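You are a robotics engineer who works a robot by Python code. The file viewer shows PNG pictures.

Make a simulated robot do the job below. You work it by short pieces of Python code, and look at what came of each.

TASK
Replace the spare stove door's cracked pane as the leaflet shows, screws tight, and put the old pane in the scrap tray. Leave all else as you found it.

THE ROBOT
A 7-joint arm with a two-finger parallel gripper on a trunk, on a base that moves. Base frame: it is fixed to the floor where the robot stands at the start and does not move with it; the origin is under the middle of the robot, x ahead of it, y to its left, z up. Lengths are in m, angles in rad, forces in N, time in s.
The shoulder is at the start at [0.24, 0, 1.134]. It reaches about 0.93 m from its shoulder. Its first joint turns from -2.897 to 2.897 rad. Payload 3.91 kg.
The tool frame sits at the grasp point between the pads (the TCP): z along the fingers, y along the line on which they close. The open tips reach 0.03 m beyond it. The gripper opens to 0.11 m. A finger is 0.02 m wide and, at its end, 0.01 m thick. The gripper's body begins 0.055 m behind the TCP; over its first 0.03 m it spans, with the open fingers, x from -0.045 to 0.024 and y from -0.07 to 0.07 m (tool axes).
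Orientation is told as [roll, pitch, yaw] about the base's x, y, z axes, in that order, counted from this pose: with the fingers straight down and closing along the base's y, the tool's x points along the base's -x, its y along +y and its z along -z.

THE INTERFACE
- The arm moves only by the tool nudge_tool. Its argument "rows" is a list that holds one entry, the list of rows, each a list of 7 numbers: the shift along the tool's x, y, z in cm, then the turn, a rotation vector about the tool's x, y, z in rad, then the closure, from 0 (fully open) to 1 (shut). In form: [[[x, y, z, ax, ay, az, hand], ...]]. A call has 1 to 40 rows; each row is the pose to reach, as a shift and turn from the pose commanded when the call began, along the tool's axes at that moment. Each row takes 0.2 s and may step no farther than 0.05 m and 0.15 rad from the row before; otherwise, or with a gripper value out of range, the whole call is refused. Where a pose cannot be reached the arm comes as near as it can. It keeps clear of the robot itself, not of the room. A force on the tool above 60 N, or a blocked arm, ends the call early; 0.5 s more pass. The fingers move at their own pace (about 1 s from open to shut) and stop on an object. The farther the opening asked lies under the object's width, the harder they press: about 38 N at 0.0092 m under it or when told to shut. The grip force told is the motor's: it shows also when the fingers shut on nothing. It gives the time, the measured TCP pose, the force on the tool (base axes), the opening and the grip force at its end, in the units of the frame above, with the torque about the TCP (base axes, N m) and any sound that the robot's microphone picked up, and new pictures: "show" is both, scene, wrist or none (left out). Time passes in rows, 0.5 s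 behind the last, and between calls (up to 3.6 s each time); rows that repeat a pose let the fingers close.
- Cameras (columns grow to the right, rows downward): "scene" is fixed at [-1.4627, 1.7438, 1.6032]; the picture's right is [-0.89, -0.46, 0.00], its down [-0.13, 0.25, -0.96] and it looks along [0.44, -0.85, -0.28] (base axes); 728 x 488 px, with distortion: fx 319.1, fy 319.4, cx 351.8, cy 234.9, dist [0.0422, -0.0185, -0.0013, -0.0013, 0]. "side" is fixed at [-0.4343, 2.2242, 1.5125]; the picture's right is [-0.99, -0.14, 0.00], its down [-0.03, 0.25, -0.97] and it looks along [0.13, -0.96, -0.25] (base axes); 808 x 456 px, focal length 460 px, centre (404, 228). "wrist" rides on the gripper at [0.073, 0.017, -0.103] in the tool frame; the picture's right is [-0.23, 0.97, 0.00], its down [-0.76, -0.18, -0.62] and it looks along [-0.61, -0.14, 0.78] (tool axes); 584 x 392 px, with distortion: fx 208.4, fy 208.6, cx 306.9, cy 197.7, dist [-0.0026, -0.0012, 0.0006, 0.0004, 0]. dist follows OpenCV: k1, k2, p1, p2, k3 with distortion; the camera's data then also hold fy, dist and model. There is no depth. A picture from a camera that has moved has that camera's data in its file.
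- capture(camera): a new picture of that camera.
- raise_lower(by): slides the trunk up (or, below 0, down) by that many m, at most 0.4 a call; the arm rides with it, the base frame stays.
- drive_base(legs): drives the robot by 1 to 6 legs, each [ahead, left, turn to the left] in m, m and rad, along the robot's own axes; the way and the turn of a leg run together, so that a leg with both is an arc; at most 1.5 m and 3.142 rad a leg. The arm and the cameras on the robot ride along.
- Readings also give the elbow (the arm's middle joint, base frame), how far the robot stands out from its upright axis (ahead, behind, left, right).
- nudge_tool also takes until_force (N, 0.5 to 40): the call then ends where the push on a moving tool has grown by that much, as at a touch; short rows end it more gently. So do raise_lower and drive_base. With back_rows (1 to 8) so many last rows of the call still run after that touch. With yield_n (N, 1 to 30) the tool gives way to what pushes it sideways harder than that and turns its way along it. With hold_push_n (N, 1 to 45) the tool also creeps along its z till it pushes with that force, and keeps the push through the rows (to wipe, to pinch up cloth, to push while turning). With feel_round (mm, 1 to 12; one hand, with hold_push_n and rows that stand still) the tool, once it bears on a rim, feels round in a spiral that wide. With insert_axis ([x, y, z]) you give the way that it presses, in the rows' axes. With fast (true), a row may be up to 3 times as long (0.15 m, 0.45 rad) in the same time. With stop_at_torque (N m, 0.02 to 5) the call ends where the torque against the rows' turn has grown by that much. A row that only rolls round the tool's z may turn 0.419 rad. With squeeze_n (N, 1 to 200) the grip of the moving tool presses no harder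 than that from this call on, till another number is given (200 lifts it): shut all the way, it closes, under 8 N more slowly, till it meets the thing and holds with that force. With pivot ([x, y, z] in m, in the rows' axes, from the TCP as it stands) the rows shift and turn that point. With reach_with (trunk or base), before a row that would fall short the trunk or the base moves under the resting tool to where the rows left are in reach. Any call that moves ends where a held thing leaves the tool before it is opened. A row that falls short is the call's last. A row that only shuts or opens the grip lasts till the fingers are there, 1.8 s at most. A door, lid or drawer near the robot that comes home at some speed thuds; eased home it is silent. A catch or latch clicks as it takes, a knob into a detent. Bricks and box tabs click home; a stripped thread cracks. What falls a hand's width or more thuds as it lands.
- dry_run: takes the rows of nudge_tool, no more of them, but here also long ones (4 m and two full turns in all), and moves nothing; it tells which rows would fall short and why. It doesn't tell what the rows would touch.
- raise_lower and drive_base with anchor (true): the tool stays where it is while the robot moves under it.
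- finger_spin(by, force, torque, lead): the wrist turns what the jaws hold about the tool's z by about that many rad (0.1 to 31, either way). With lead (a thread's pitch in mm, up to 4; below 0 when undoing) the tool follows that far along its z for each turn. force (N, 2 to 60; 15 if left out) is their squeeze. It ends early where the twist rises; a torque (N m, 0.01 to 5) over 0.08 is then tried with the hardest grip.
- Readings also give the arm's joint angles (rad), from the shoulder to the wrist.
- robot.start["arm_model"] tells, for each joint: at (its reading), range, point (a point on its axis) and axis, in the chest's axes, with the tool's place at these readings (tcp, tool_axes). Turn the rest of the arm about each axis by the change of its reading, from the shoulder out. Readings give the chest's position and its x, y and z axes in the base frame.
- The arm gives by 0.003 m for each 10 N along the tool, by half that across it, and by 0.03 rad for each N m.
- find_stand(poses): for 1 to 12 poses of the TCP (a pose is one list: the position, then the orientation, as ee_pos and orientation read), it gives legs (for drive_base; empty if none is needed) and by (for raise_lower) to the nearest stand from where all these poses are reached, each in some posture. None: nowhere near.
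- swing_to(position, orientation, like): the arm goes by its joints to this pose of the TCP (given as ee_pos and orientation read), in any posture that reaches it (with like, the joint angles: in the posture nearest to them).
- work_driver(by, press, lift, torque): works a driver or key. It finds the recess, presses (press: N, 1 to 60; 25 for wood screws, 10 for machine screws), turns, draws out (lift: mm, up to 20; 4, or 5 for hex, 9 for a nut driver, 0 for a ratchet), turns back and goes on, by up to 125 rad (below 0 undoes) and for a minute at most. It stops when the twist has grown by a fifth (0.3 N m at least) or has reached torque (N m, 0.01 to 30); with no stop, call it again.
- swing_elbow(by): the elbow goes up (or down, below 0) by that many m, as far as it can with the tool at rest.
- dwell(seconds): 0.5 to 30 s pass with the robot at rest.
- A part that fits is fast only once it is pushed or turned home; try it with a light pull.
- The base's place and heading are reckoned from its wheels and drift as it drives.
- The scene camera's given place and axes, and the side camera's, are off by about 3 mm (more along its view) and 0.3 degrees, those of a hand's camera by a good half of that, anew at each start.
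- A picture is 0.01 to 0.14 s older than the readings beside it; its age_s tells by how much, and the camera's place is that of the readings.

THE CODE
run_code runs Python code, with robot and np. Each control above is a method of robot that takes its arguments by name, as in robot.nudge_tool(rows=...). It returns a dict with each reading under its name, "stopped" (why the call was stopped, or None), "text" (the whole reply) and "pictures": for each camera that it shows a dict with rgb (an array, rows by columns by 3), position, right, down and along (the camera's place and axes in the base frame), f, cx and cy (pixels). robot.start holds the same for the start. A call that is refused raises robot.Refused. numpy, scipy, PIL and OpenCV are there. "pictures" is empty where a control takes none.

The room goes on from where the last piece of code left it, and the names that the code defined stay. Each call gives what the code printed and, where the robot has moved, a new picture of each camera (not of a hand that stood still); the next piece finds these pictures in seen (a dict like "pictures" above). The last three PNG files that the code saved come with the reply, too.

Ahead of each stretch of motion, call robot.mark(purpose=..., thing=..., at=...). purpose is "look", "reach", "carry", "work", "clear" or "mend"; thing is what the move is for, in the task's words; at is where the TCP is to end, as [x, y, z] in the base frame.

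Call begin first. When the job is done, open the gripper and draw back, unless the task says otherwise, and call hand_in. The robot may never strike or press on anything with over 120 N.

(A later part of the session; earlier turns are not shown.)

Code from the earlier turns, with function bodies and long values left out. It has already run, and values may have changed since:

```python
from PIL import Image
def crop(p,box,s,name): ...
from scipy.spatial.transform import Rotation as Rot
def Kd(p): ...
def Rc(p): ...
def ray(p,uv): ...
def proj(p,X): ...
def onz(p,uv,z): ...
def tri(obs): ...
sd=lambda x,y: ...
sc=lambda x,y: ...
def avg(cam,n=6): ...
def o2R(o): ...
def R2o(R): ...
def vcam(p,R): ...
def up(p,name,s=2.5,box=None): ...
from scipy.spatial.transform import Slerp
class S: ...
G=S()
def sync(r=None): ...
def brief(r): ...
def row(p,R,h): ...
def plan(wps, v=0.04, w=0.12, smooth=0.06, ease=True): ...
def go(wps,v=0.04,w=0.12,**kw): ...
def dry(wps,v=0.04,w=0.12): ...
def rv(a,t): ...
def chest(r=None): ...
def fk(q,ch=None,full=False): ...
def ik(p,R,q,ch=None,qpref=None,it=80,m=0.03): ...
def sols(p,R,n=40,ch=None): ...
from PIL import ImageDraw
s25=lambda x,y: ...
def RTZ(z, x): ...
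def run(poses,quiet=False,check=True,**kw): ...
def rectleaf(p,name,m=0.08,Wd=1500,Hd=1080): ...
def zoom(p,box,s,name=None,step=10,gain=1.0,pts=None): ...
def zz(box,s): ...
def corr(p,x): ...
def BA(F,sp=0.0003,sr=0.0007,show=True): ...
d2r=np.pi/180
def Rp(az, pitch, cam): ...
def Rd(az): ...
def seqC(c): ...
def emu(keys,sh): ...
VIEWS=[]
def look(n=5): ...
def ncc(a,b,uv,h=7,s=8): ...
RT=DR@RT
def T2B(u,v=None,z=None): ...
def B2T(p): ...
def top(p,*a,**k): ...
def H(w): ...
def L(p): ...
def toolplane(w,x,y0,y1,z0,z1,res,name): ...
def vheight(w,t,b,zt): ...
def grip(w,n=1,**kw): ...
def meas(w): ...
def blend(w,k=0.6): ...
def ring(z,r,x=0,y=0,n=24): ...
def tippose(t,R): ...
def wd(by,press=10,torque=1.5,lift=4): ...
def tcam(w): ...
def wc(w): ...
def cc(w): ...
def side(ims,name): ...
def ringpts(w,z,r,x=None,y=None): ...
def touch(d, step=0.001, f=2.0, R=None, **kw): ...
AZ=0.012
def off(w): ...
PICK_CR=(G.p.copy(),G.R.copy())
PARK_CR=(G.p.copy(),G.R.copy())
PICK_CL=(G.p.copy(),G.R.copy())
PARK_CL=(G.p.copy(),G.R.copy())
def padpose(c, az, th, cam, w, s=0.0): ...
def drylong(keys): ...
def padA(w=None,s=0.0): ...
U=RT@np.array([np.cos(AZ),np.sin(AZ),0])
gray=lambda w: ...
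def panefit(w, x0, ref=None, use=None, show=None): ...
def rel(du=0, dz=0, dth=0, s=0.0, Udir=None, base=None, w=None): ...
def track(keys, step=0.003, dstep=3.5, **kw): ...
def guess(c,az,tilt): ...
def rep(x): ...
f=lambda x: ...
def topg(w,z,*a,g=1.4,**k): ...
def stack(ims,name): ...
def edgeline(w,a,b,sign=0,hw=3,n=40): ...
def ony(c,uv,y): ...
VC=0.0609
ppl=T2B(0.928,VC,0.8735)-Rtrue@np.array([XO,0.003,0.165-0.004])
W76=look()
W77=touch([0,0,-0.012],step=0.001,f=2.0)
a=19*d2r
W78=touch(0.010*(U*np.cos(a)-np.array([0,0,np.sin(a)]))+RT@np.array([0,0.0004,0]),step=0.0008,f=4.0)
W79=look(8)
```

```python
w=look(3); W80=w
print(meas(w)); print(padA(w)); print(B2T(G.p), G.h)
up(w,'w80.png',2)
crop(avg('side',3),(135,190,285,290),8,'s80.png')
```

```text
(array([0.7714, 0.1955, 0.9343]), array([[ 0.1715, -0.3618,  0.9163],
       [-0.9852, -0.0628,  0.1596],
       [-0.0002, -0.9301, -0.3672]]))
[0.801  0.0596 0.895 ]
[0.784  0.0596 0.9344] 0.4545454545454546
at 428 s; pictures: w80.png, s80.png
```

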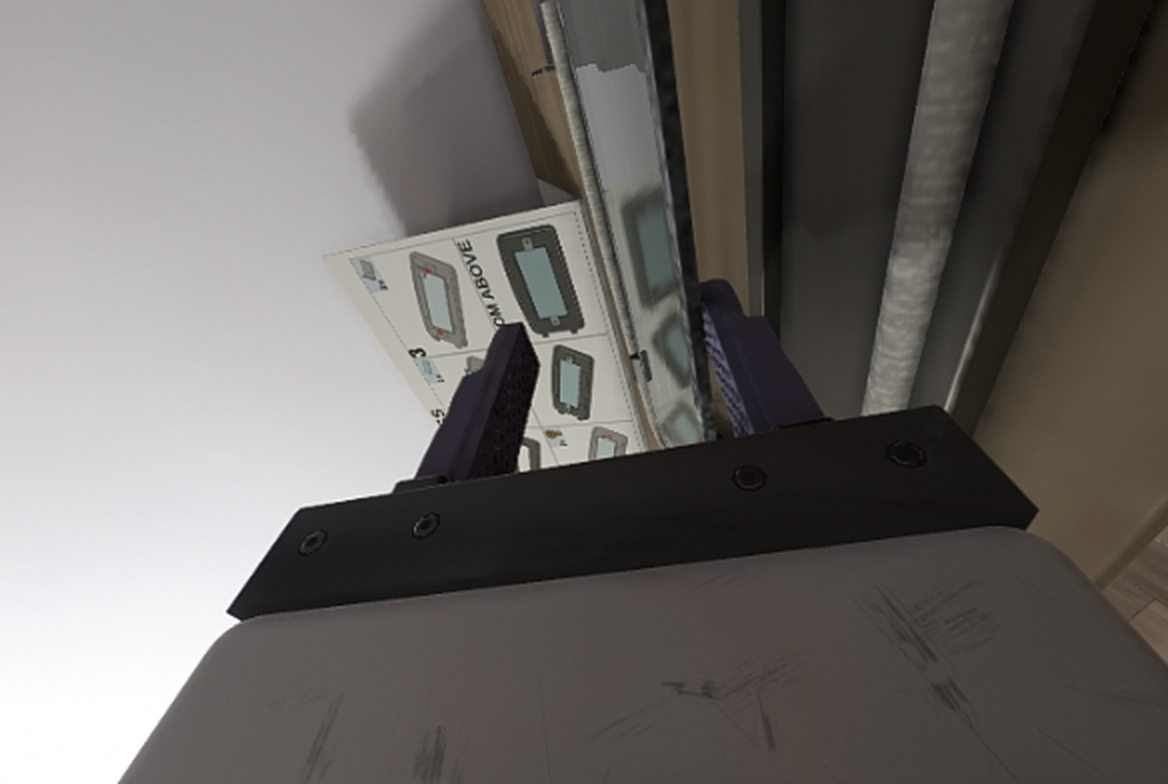

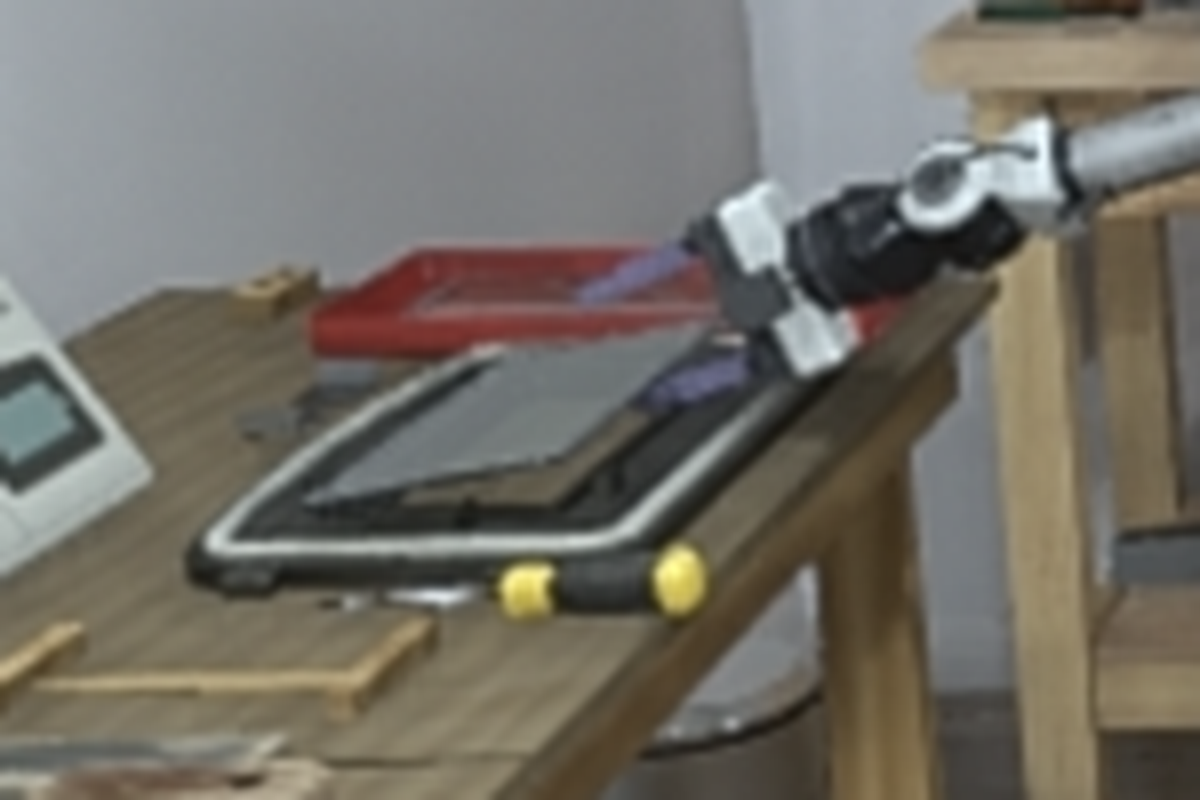

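```python
A0=padA()
ks=[(-0.001,-0.003,3),(-0.003,-0.007,8),(0.793-A0[0],0.880-A0[2],40-21.5),(0.790-A0[0],0.8725-A0[2],55-21.5)]
ps=track(ks,step=0.0025,dstep=3.0)
print(len(ps)); print(robot.dry_run(rows=[[row(*q) for q in ps]])['text'])
robot.mark(purpose='carry',thing='new pane',at=L(ps[-1][0]))
r=run(ps,until_force=8)
w=look(3); W81=w; print(padA(w),padA())
up(w,'w81.png',2)
crop(avg('side',3),(135,190,285,290),8,'s81.png')
```

```text
13
every row is in reach
t 430.8 p [0.7847, 0.1979, 0.9147] o [-0.612, 0.0, 1.744] F [-0.5, -0.8, -2.9] T [-0.05, 0.04, 0.03] w 0.0607 gf 1.7 q [-1.145, 2.149, 2.093, 2.346, 1.934, 0.251, 0.918] elb [0.3994, 0.1514, 1.3238] stop None
   > joints allow a turn about the tool's z of: [2.094, -4.887]
   err mm [ 0.1 -0.   0.2] rot [ 0.    -0.001 -0.   ]
[0.7894 0.0593 0.8728] [0.79   0.0596 0.8725]
at 431 s; pictures: scene, wrist, side, w81.png, s81.png
```

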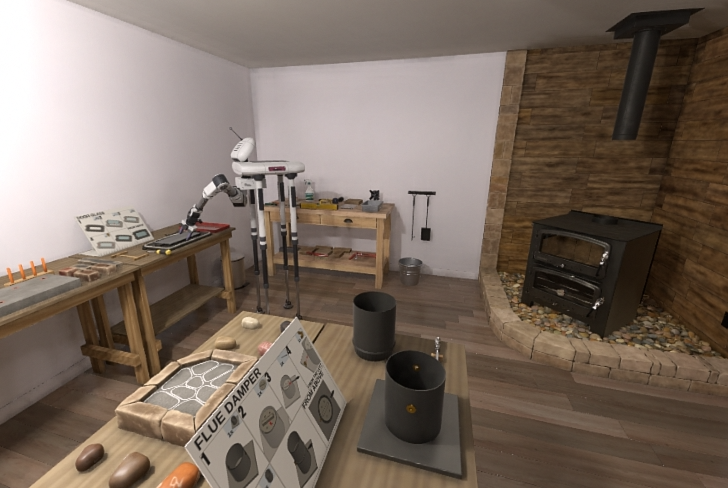

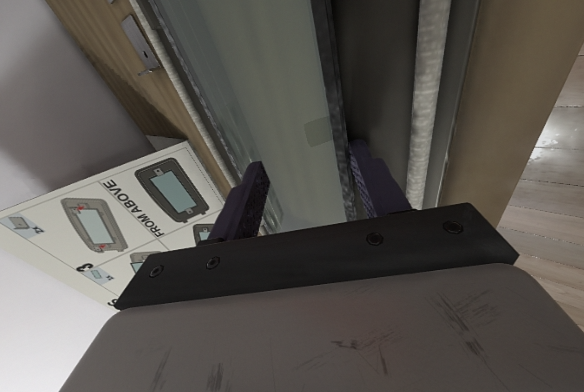

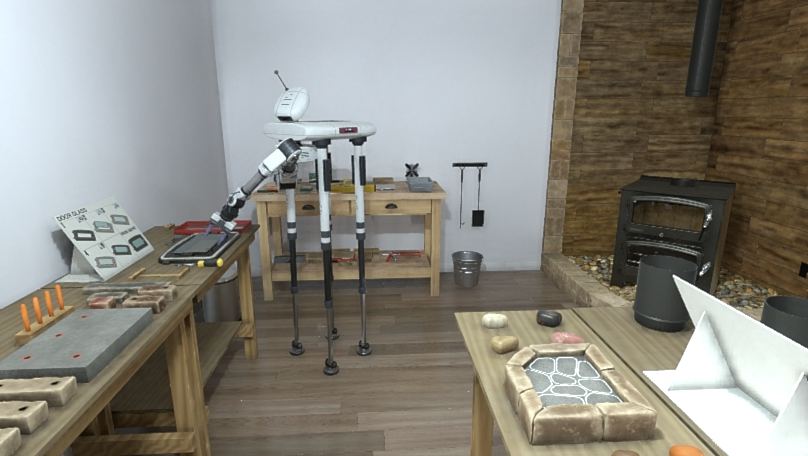

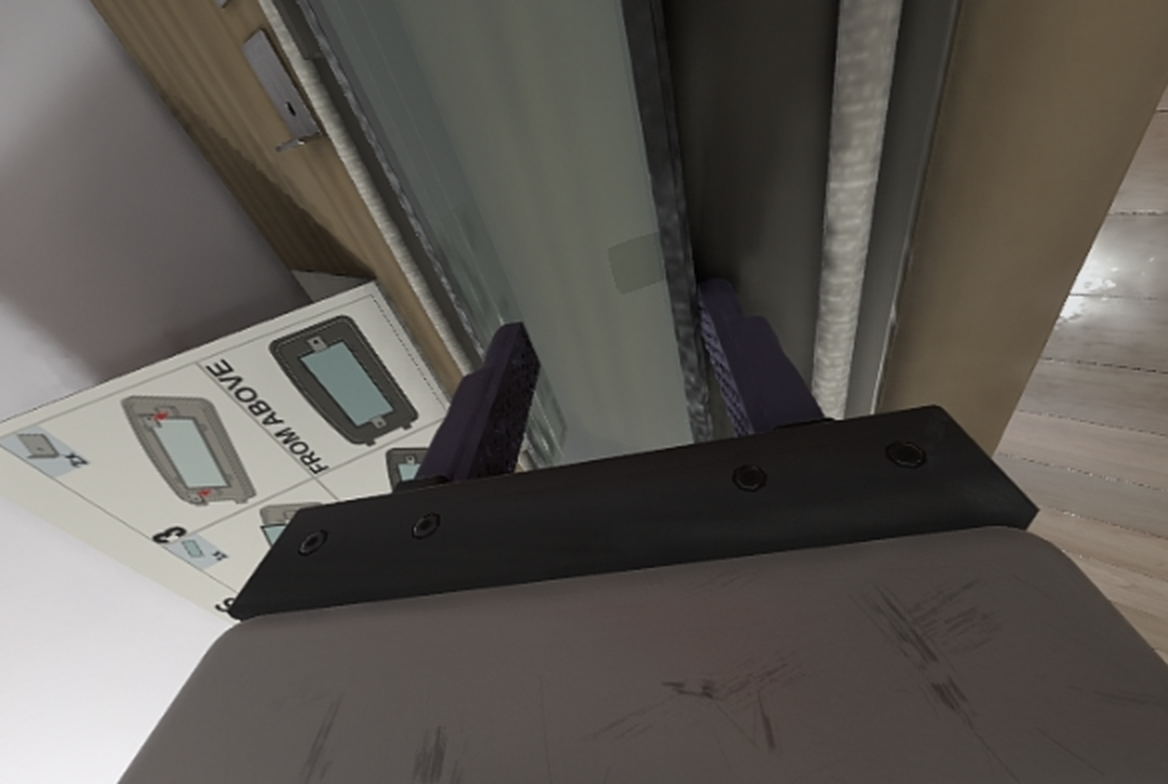

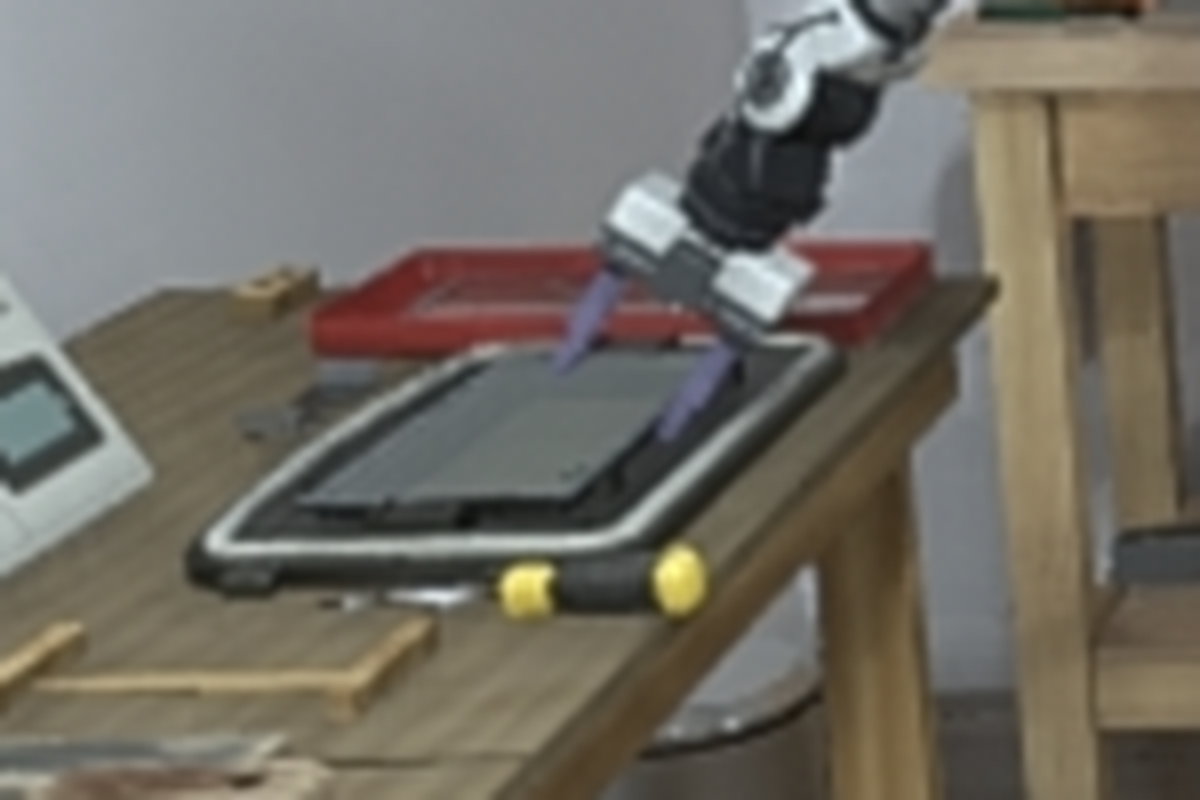

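```python
A0=padA()
ps=track([(0.7855-A0[0],0.0,3),(0.7805-A0[0],0.0005,5)],step=0.0015,dstep=3.0)
robot.mark(purpose='carry',thing='new pane',at=L(ps[-1][0]))
r=run(ps,until_force=8)
w=look(5); W82=w; print(padA(w),padA())
def DP(u,v,z): # door-aligned point: u given at the door's middle
    return T2B(u-(v-VC)*AZ,v,z)
def lines(w,specs):
    c=wc(w); pts=[]
    for u,z in specs:
        for v in np.arange(-0.06,0.11,0.01): pts.append(proj(c,DP(u,v,z)))
    return pts
side([zoom(W81,(280,0,380,230),5,gain=1.6,pts=lines(W81,[(0.786,0.8775),(0.786,0.873)])),zoom(w,(280,0,380,230),5,gain=1.6,pts=lines(w,[(0.786,0.8775),(0.786,0.873)]))],'z82.png')
up(w,'w82.png',2)
crop(avg('side',3),(135,190,285,290),8,'s82.png')
```

```text
t 433.1 p [0.7789, 0.196, 0.9146] o [-0.525, 0.006, 1.744] F [0.6, 0.4, 0.5] T [-0.02, 0.0, 0.01] w 0.0603 gf 0.0 q [-1.199, 2.032, 1.976, 2.33, 1.71, 0.471, 1.162] elb [0.3757, 0.1574, 1.29] stop None
   > joints allow a turn about the tool's z of: [1.92, -4.363]
   err mm [ 0.1 -0.9  0.4] rot [-0.006 -0.002 -0.   ]
[0.7808 0.0584 0.8737] [0.7807 0.0595 0.8731]
Traceback (most recent call last):
  File "code78", line 13, in <module>
    side([zoom(W81,(280,0,380,230),5,gain=1.6,pts=lines(W81,[(0.786,0.8775),(0.786,0.873)])),zoom(w,(280,0,380,230),5,gain=1.6,pts=lines(w,[(0.786,0.8775),(0.786,0.873)]))],'z82.png')
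          ~~~~^^^^^^^^^^^^^^^^^^^^^^^^^^^^^^^^^^^^^^^^^^^^^^^^^^^^^^^^^^^^^^^^^^^^^^^^^^^^^^
  File "code11", line 10, in zoom
    for x,y in pts:
        ^^^
ValueError: not enough values to unpack (expected 2, got 1)
at 433 s; pictures: scene, wrist, side
```

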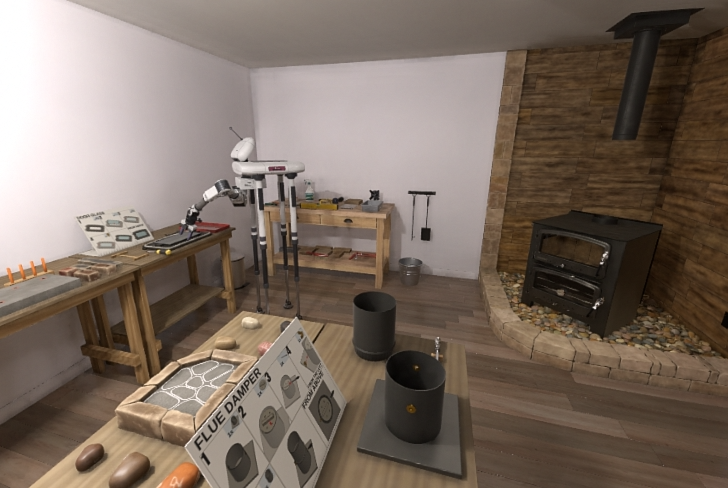

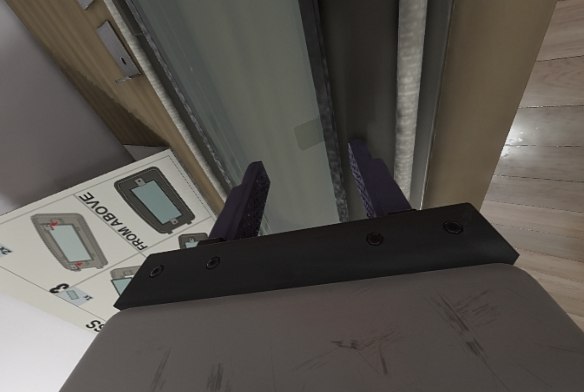

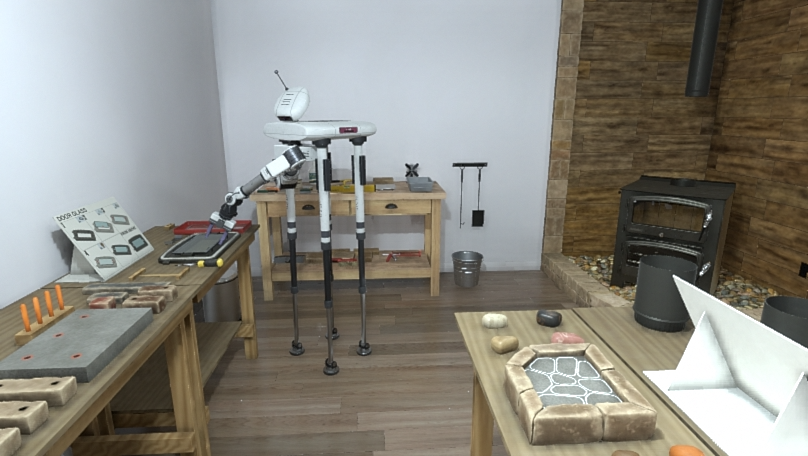

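```python
def lines(w,specs):
    c=wc(w); pts=[]
    for u,z in specs:
        for v in np.arange(-0.06,0.11,0.01): pts.append(np.ravel(proj(c,DP(u,v,z))))
    return pts
side([zoom(W81,(280,0,380,230),5,gain=1.6,pts=lines(W81,[(0.786,0.8775),(0.786,0.873)])),zoom(w,(280,0,380,230),5,gain=1.6,pts=lines(w,[(0.786,0.8775),(0.786,0.873)]))],'z82.png')
S82=avg('side',8)
crop(S82,(155,220,245,275),14,'s82.png')
crop(robot.start['pictures']['side'] if 'side' in robot.start['pictures'] else S82,(155,220,245,275),14,'s0.png')
print(robot.start['pictures'].keys())
print(B2T(PARK_CL),B2T(PICK_CL),B2T(PARK_CR),B2T(PICK_CR))
for i,x in enumerate(VIEWS):
    p,R=meas(x); print(i,round(x['r']['time'],0) if 'time' in x['r'] else '',B2T(p).round(3),np.round(x['r']['orientation'],2),round(x['r']['grip_width'],3))
```

```text
dict_keys(['scene', 'wrist', 'side'])
Traceback (most recent call last):
  File "code79", line 11, in <module>
    print(B2T(PARK_CL),B2T(PICK_CL),B2T(PARK_CR),B2T(PICK_CR))
          ~~~^^^^^^^^^
  File "code19", line 20, in B2T
    def B2T(p): return RT.T@(np.array(p,float)-TT)
                             ~~~~~~~~^^^^^^^^^
ValueError: setting an array element with a sequence. The requested array has an inhomogeneous shape after 2 dimensions. The detected shape was (2, 3) + inhomogeneous part.
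at 433 s; pictures: z82.png, s82.png, s0.png
```

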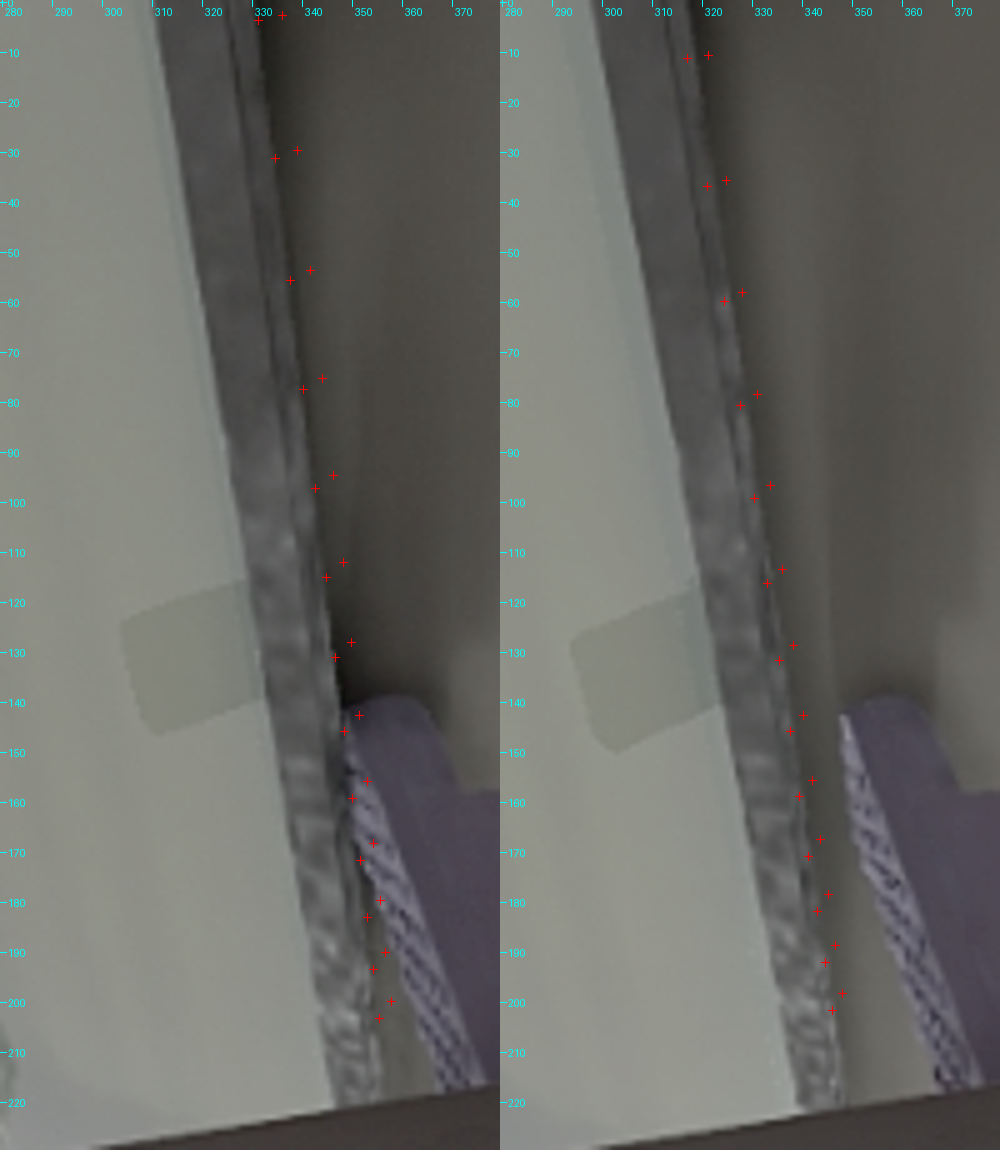

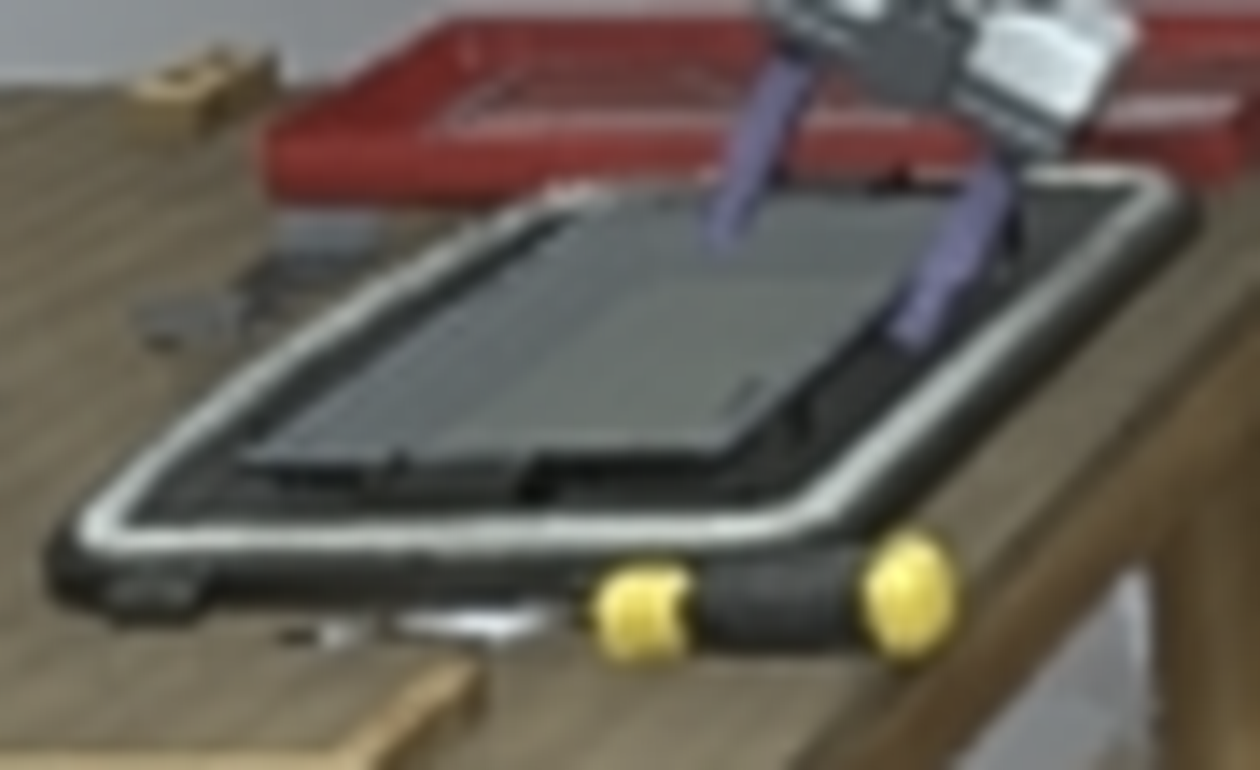

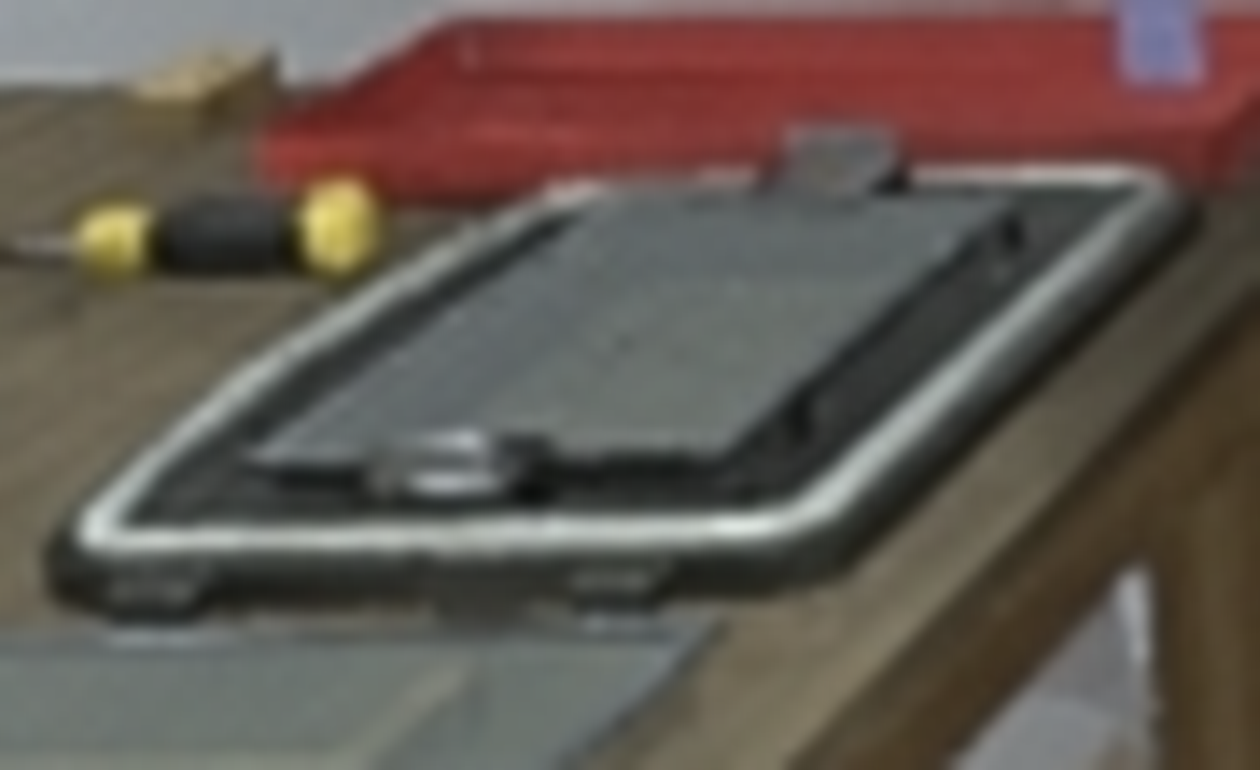

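```python
a=robot.start['pictures']['side']['rgb'].astype(float); b=S82['rgb'].astype(float)
box=(155,220,245,275)
A_=a[box[1]:box[3],box[0]:box[2]].mean(2);B_=b[box[1]:box[3],box[0]:box[2]].mean(2)
k=np.median(A_/B_); d=np.clip(128+3*(B_*k-A_),0,255).astype(np.uint8)
Image.fromarray(d).resize((90*12,55*12),Image.NEAREST).save('d.png')
np.set_printoptions(linewidth=200)
for x in (177,179,197,200,203,205):
    print(x,a[249:256,x].mean(1).round(),(k*b[249:256,x].mean(1)).round())
for x in (199,201,203,205,220,221):
    print(x,a[231:238,x].mean(1).round(),(k*b[231:238,x].mean(1)).round())
for n in ('PARK_CL','PICK_CL','PARK_CR','PICK_CR','PARK1','PARK2','PICK_SL','PICK_SR','EDGEH','EDGEH2','EDGE45','HOME_DRV'):
    x=globals()[n]; print(n,type(x),len(x),B2T(x[0]) if len(x)==2 else x)
print(RT.T@Rd(0)); print(RT.T@G.R)
for i,x in enumerate(VIEWS):
    p,R=meas(x); print(i,B2T(p).round(3),np.round(x['r']['orientation'],2),round(x['r']['grip_width'],3))
```

```text
177 [103. 108. 107. 109.  51.  30.  52.] [108. 106. 103. 103.  44.  31.  52.]
179 [103. 105. 109. 106.  50.  28.  44.] [104. 105. 107. 104.  45.  30.  48.]
197 [110. 115. 117.  83.  36.  29.  51.] [110. 114. 118.  59.  20.  30.  50.]
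200 [111. 112. 115.  60.  28.  36.  45.] [110. 112. 107.  51.  25.  35.  45.]
203 [109. 112. 110.  57.  28.  37.  45.] [109. 113. 109.  50.  26.  37.  46.]
205 [111. 112. 111.  75.  39.  42.  46.] [110. 114. 115.  62.  31.  42.  46.]
199 [ 75.  88. 109. 107. 100. 101. 100.] [ 78.  87. 108. 103.  98. 102. 102.]
201 [ 79.  92. 104.  99.  98. 101. 103.] [ 77.  91. 102.  93.  98. 103. 102.]
203 [ 76.  90. 100.  96. 100. 102. 102.] [ 75.  88.  93.  87.  99. 104. 104.]
205 [ 80. 112. 102.  87. 100. 101. 101.] [ 84. 115.  94.  88.  95. 106. 102.]
220 [ 75. 106.  76.  93. 104. 102. 101.] [ 78.  82.  49.  93. 103. 100.  99.]
221 [ 81. 123.  84.  94. 105. 103. 105.] [ 81.  94.  52.  91. 103. 102. 103.]
PARK_CL <class 'tuple'> 2 [ 1.0559 -0.0188  0.8856]
PICK_CL <class 'tuple'> 2 [0.8587 0.2575 0.9155]
PARK_CR <class 'tuple'> 2 [ 1.0561 -0.1339  0.8855]
PICK_CR <class 'tuple'> 2 [ 0.8646 -0.1357  0.9154]
PARK1 <class 'tuple'> 2 [ 1.1889 -0.3204  0.9006]
PARK2 <class 'tuple'> 2 [ 1.1894 -0.3624  0.8994]
PICK_SL <class 'tuple'> 2 [0.8585 0.2407 0.9136]
PICK_SR <class 'tuple'> 2 [ 0.8622 -0.1185  0.914 ]
EDGEH <class 'tuple'> 2 [0.7012 0.3333 0.865 ]
EDGEH2 <class 'tuple'> 2 [0.7017 0.3343 0.8651]
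EDGE45 <class 'tuple'> 2 [0.6959 0.3337 0.8826]
HOME_DRV <class 'tuple'> 2 [ 1.0484 -0.1069  0.881 ]
[[ 1. -0.  0.]
 [ 0. -1.  0.]
 [ 0.  0. -1.]]
[[ 0.012  -0.866   0.5   ]
 [-0.9999 -0.0104  0.006 ]
 [ 0.     -0.5    -0.866 ]]
0 [ 0.983 -0.09   1.022] [ 0.1   0.03 -1.65] 0.11
1 [ 1.034 -0.109  0.924] [-0.    0.7  -2.95] 0.059
2 [ 1.048 -0.107  0.882] [-0.    0.7  -2.96] 0.032
3 [0.692 0.339 0.935] [ 0.    0.7  -2.98] 0.032
4 [0.696 0.334 0.883] [-0.    0.7  -2.98] 0.032
5 [0.698 0.333 0.881] [-0.    0.7  -2.98] 0.041
6 [0.701 0.333 0.865] [-0.    1.54 -2.98] 0.041
7 [0.701 0.333 0.865] [-0.    1.54 -2.98] 0.033
8 [0.857 0.241 1.076] [ 0.    0.   -2.98] 0.033
9 [0.86  0.24  1.067] [ 0.    0.   -2.98] 0.033
10 [0.858 0.24  1.069] [-0.    0.02 -0.48] 0.033
11 [0.859 0.24  1.071] [-0.    0.02 -0.83] 0.033
12 [0.859 0.24  1.072] [ 0.    0.02 -0.96] 0.033
13 [ 0.862 -0.121  1.076] [ 0.   -0.   -2.98] 0.033
14 [ 0.866 -0.12   1.067] [-0.   -0.   -2.98] 0.033
15 [ 0.862 -0.119  1.069] [-0.    0.02 -1.32] 0.033
16 [ 0.863 -0.121  1.072] [-0.    0.03 -1.6 ] 0.033
17 [ 0.863 -0.12   1.072] [ 0.    0.03 -1.73] 0.033
18 [0.702 0.334 0.871] [-0.09  1.53 -3.08] 0.033
19 [0.702 0.334 0.865] [ 0.08  1.54 -2.9 ] 0.041
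20 [0.86  0.239 0.934] [-0.01 -0.   -1.41] 0.022
21 [0.858 0.241 0.914] [ 0.    0.   -1.41] 0.022
22 [0.858 0.241 0.914] [ 0.    0.   -1.41] 0.01
23 [0.859 0.24  0.93 ] [ 0.    0.   -1.41] 0.01
24 [ 1.187 -0.362  0.917] [ 0.    0.   -1.41] 0.01
25 [ 1.19  -0.362  0.909] [ 0.    0.   -1.41] 0.01
26 [ 1.19  -0.362  0.899] [ 0.    0.   -1.41] 0.01
27 [ 1.189 -0.364  0.899] [ 0.    0.   -1.41] 0.02
28 [ 0.864 -0.119  0.934] [ 0.   -0.   -1.41] 0.02
29 [ 0.862 -0.118  0.914] [-0.01 -0.   -1.42] 0.02
30 [ 0.862 -0.119  0.915] [-0.    0.   -1.42] 0.01
31 [ 0.863 -0.117  0.933] [-0.    0.   -1.41] 0.01
32 [ 1.191 -0.32   0.916] [ 0.    0.   -1.41] 0.01
33 [ 1.189 -0.32   0.91 ] [ 0.01 -0.   -1.41] 0.01
34 [ 1.189 -0.322  0.901] [ 0.01 -0.   -1.41] 0.01
35 [ 1.189 -0.322  0.901] [ 0.01 -0.   -1.41] 0.02
36 [ 0.86  -0.135  0.936] [ 0.    0.   -2.97] 0.02
37 [ 0.865 -0.135  0.914] [-0.    0.   -2.97] 0.017
38 [ 0.865 -0.136  0.915] [ 0.    0.   -2.97] 0.002
39 [ 0.864 -0.135  0.928] [ 0.    0.   -2.97] 0.002
40 [ 1.057 -0.133  0.89 ] [ 0.    0.   -2.96] 0.002
41 [ 1.056 -0.134  0.886] [ 0.    0.   -2.96] 0.002
42 [ 1.056 -0.134  0.886] [ 0.    0.   -2.96] 0.018
43 [0.857 0.257 0.938] [ 0.    0.   -2.96] 0.018
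44 [0.859 0.257 0.916] [-0.01 -0.   -2.97] 0.015
45 [0.858 0.258 0.915] [-0.   -0.   -2.97] 0.002
46 [0.859 0.258 0.927] [-0.01  0.   -2.97] 0.002
47 [ 1.057 -0.019  0.891] [-0.   -0.   -2.96] 0.002
48 [ 1.056 -0.018  0.886] [-0.   -0.   -2.96] 0.002
49 [ 1.056 -0.018  0.886] [-0.   -0.   -2.96] 0.018
50 [0.79  0.062 0.922] [ 0.62  0.   -1.4 ] 0.069
51 [0.789 0.062 0.915] [ 0.61  0.   -1.4 ] 0.069
52 [0.799 0.062 0.917] [ 0.6 -0.  -1.4] 0.069
53 [0.8   0.062 0.922] [ 0.6  0.  -1.4] 0.07
54 [0.777 0.062 0.932] [ 1.19 -0.   -1.4 ] 0.07
55 [0.797 0.062 0.93 ] [ 1.18 -0.   -1.4 ] 0.07
56 [0.799 0.062 0.93 ] [ 1.18  0.   -1.4 ] 0.005
57 [0.796 0.062 0.955] [ 1.18  0.   -1.4 ] 0.005
58 [ 0.925 -0.251  0.961] [ 1.08  0.   -2.96] 0.005
59 [ 0.924 -0.249  0.924] [ 1.09 -0.   -2.97] 0.005
60 [ 0.924 -0.251  0.924] [ 1.08 -0.   -2.97] 0.06
61 [ 0.924 -0.258  0.899] [ 0.53 -0.   -2.97] 0.059
62 [ 0.924 -0.253  0.9  ] [ 0.35 -0.   -2.97] 0.06
63 [0.89  0.061 0.976] [-0.    0.   -2.97] 0.08
64 [0.891 0.343 0.934] [-1.21 -0.   -2.97] 0.109
65 [0.893 0.371 0.922] [-1.21  0.   -2.98] 0.108
66 [0.892 0.374 0.921] [-1.2   0.   -2.98] 0.109
67 [0.892 0.374 0.92 ] [-1.2   0.   -2.98] 0.06
68 [0.891 0.375 0.921] [-1.18  0.   -2.98] 0.005
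69 [0.891 0.374 0.946] [-1.2  -0.   -2.98] 0.005
70 [0.78  0.059 0.954] [-1.19  0.    1.74] 0.005
71 [0.781 0.059 0.941] [-1.19  0.    1.75] 0.005
72 [0.782 0.059 0.935] [-1.2   0.    1.74] 0.005
73 [0.784 0.06  0.934] [-1.2   0.    1.74] 0.005
74 [0.784 0.059 0.934] [-1.19  0.    1.74] 0.061
75 [0.784 0.059 0.934] [-1.19  0.    1.74] 0.061
76 [0.797 0.059 0.915] [-0.61  0.    1.74] 0.061
77 [0.792 0.059 0.915] [-0.52  0.01  1.74] 0.06
at 433 s; pictures: d.png
```

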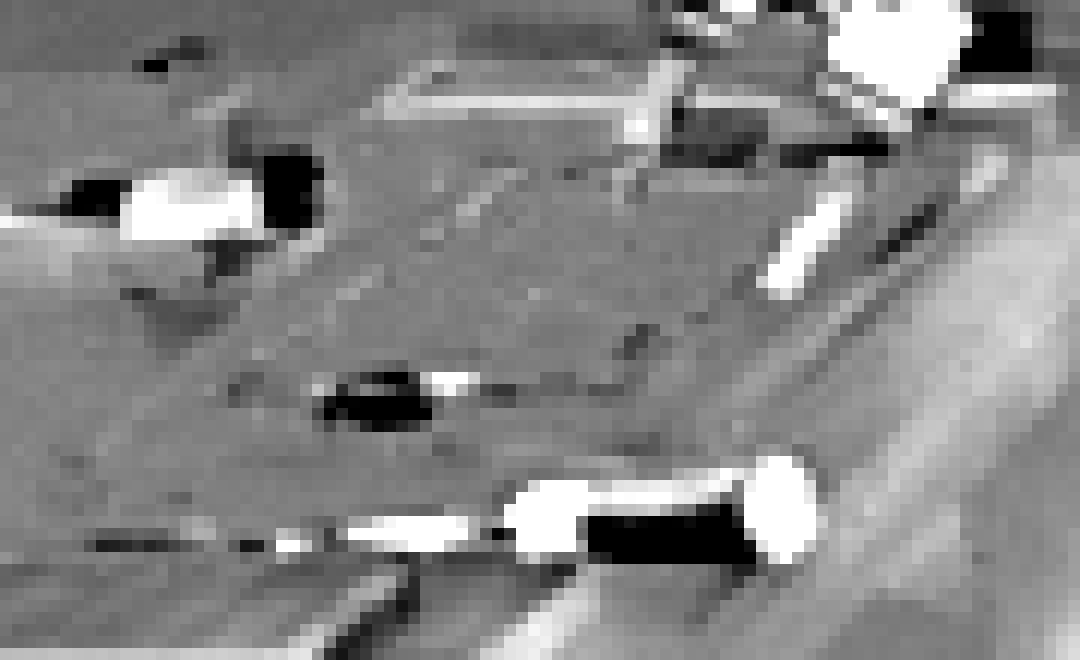

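```python
p0=G.p.copy(); Rs=Slerp([0,1],Rot.from_matrix([G.R,PARK_CL[1]]))
robot.mark(purpose='reach',thing='left clip',at=L(PARK_CL[0]))
wps=[(p0+[0,0,0.03],None,None),(T2B(0.86,0.04,0.965),Rs(0.42).as_matrix(),H(0.04)),(T2B(0.98,0.0,0.95),Rs(0.88).as_matrix(),H(0.018)),(PARK_CL[0]+[0,0,0.04],PARK_CL[1],H(0.018)),(PARK_CL[0]+[0,0,0.018],None,None)]
ps=plan(wps,v=0.03,w=0.12)
ps+=[(PARK_CL[0]+[0,0,z],PARK_CL[1],H(0.018)) for z in (0.012,0.007,0.003,0.0)]
r=run(ps)
w=look(5); W83=w; print(B2T(meas(w)[0]),B2T(meas(VIEWS[49])[0]))
side([zoom(x,(250,100,370,200),6,gain=1.3) for x in (VIEWS[49],w)],'z83.png')
```

```text
t 438.5 p [1.052, 0.1619, 0.8857] o [0.005, -0.002, -2.968] F [0.3, 0.1, 0.3] T [-0.02, 0.02, 0.02] w 0.0183 gf 0.0 q [-0.215, 1.686, 1.854, 1.368, 1.391, 1.321, -0.332] elb [0.7025, 0.1827, 1.1744] stop None
   > joints allow a turn about the tool's z of: [3.316, -2.967]
   err mm [-0.1 -0.1  0.1] rot [-0.006 -0.    -0.001]
[ 1.0559 -0.019   0.8857] [ 1.0563 -0.0183  0.8855]
at 438 s; pictures: scene, wrist, side, z83.png
```

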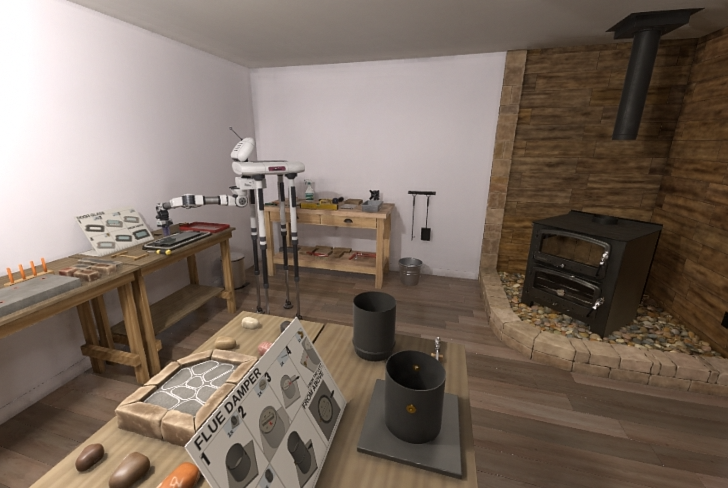

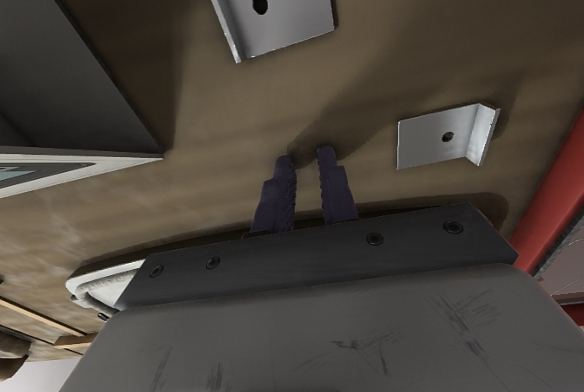

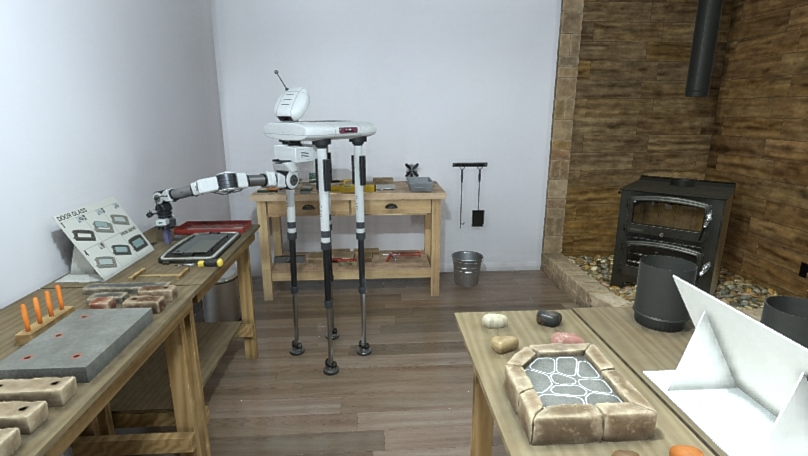

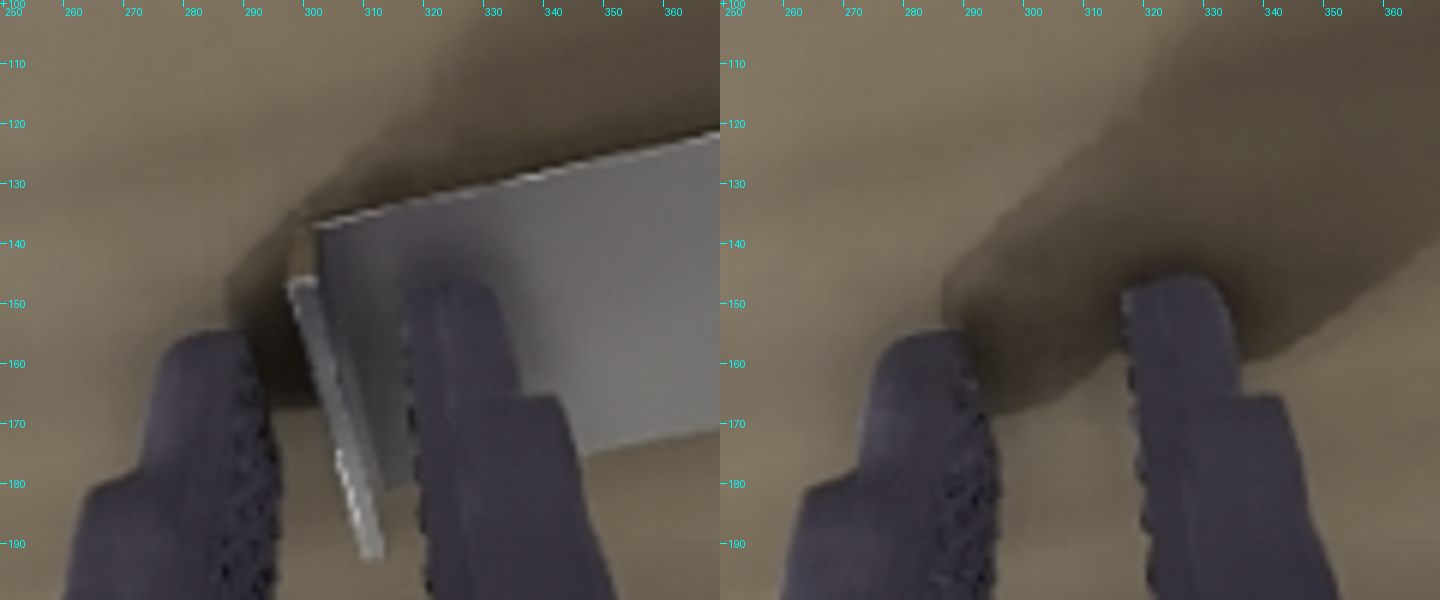

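```python
topg(W83,0.853,0.99,1.19,-0.17,0.09,0.0002,'t83.png',0.01)
ims=[]
for i in (49,58,59,61,62,63,64,69,70,75,76,77):
    try:
        ims.append((i,Image.fromarray(VIEWS[i]['rgb'])))
    except Exception as e: print(i,e)
Wd=Image.new('RGB',(584*3,392*4))
for k,(i,im) in enumerate(ims):
    D=ImageDraw.Draw(im); D.text((5,5),str(i),fill='yellow')
    for P in (PARK_CL[0],PARK_CR[0]):
        q=P.copy(); q[2]=0.86; c=wc(VIEWS[i])
        if (q-c['position'])@c['along']>0:
            x,y=np.ravel(proj(c,q)); D.ellipse([x-5,y-5,x+5,y+5],outline='lime')
    Wd.paste(im,((k%3)*584,(k//3)*392))
Wd.save('hist.png')
```

```text
Traceback (most recent call last):
  File "code82", line 11, in <module>
    q=P.copy(); q[2]=0.86; c=wc(VIEWS[i])
                             ~~^^^^^^^^^^
  File "code38", line 10, in wc
    p,R=meas(w); q=corr(vcam(p,R),HE2); q['rgb']=w['rgb']; return q
                        ~~~~^^^^^
  File "code3", line 10, in vcam
    q={k:v for k,v in P['wrist'].items() if k!='rgb'}
                      ~^^^^^^^^^
IndexError: only integers, slices (`:`), ellipsis (`...`), numpy.newaxis (`None`) and integer or boolean arrays are valid indices
at 438 s; pictures: t83.png
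```

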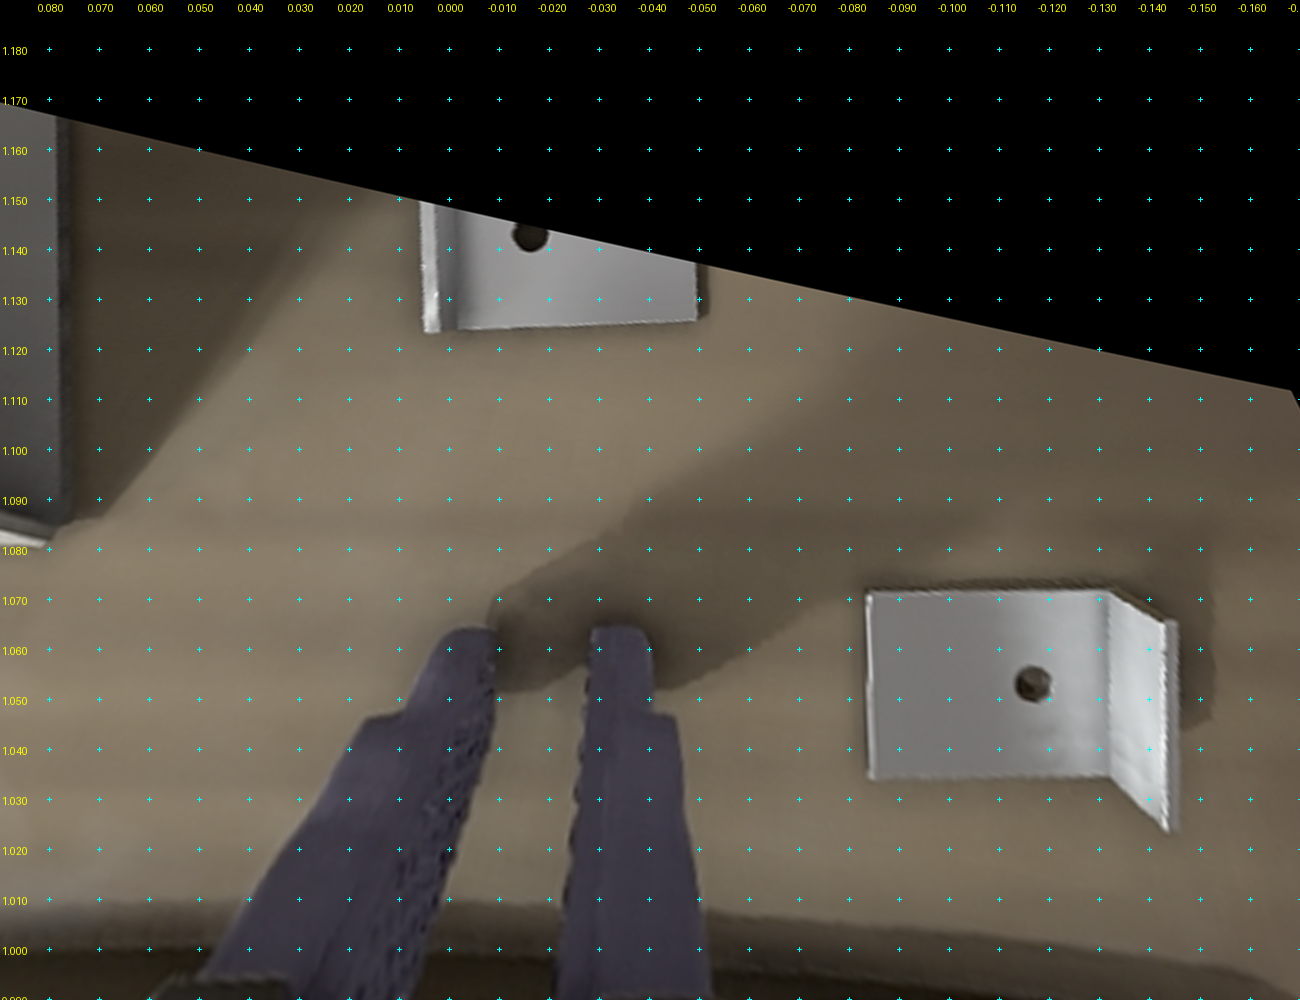

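```python
P=robot.start['pictures']
ims=[(i,Image.fromarray(VIEWS[i]['rgb'])) for i in (49,50,54,57,58,61,63,64,70,75,76,77)]
Wd_=Image.new('RGB',(584*3,392*4))
for k,(i,im) in enumerate(ims):
    D_=ImageDraw.Draw(im); D_.text((5,5),str(i),fill='yellow')
    for P_ in (PARK_CL[0],PARK_CR[0]):
        q=P_.copy(); q[2]=0.86; c=wc(VIEWS[i])
        if (q-c['position'])@c['along']>0:
            x,y=np.ravel(proj(c,q)); D_.ellipse([x-5,y-5,x+5,y+5],outline='lime')
    Wd_.paste(im,((k%3)*584,(k//3)*392))
Wd_.save('hist.png')
S83=avg('side',5)
side([Image.fromarray(x['rgb']).crop((130,205,200,265)).resize((700,600),Image.BICUBIC) for x in (S82,S83)],'s83.png')
print(G.r['text'])
```

```text
time_s: 438.5
ee_pos: [1.052, 0.1619, 0.8857]
orientation: [0.005, -0.002, -2.968]
force: [0.3, 0.1, 0.3]
ft_torque: [-0.02, 0.02, 0.02]
grip_width: 0.0183
gripper_force: 0.0
joint angles: [-0.215, 1.686, 1.854, 1.368, 1.391, 1.321, -0.332]
elbow: [0.7025, 0.1827, 1.1744]
joints allow a turn about the tool's z of: [3.316, -2.967]
trunk travel left (down, up): [-0.658, 0.025]
robot x, y, heading: [0.3963, -0.3317, 0.957]
stands out: [0.844, 0.34, 0.34, 0.346]
chest position: [0.4715, -0.2147, 1.1424]
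chest axes: [[0.5781, 0.816, 0.0], [-0.816, 0.5781, 0.0], [0.0, 0.0, 1.0]]
at 438 s; pictures: hist.png, s83.png
```

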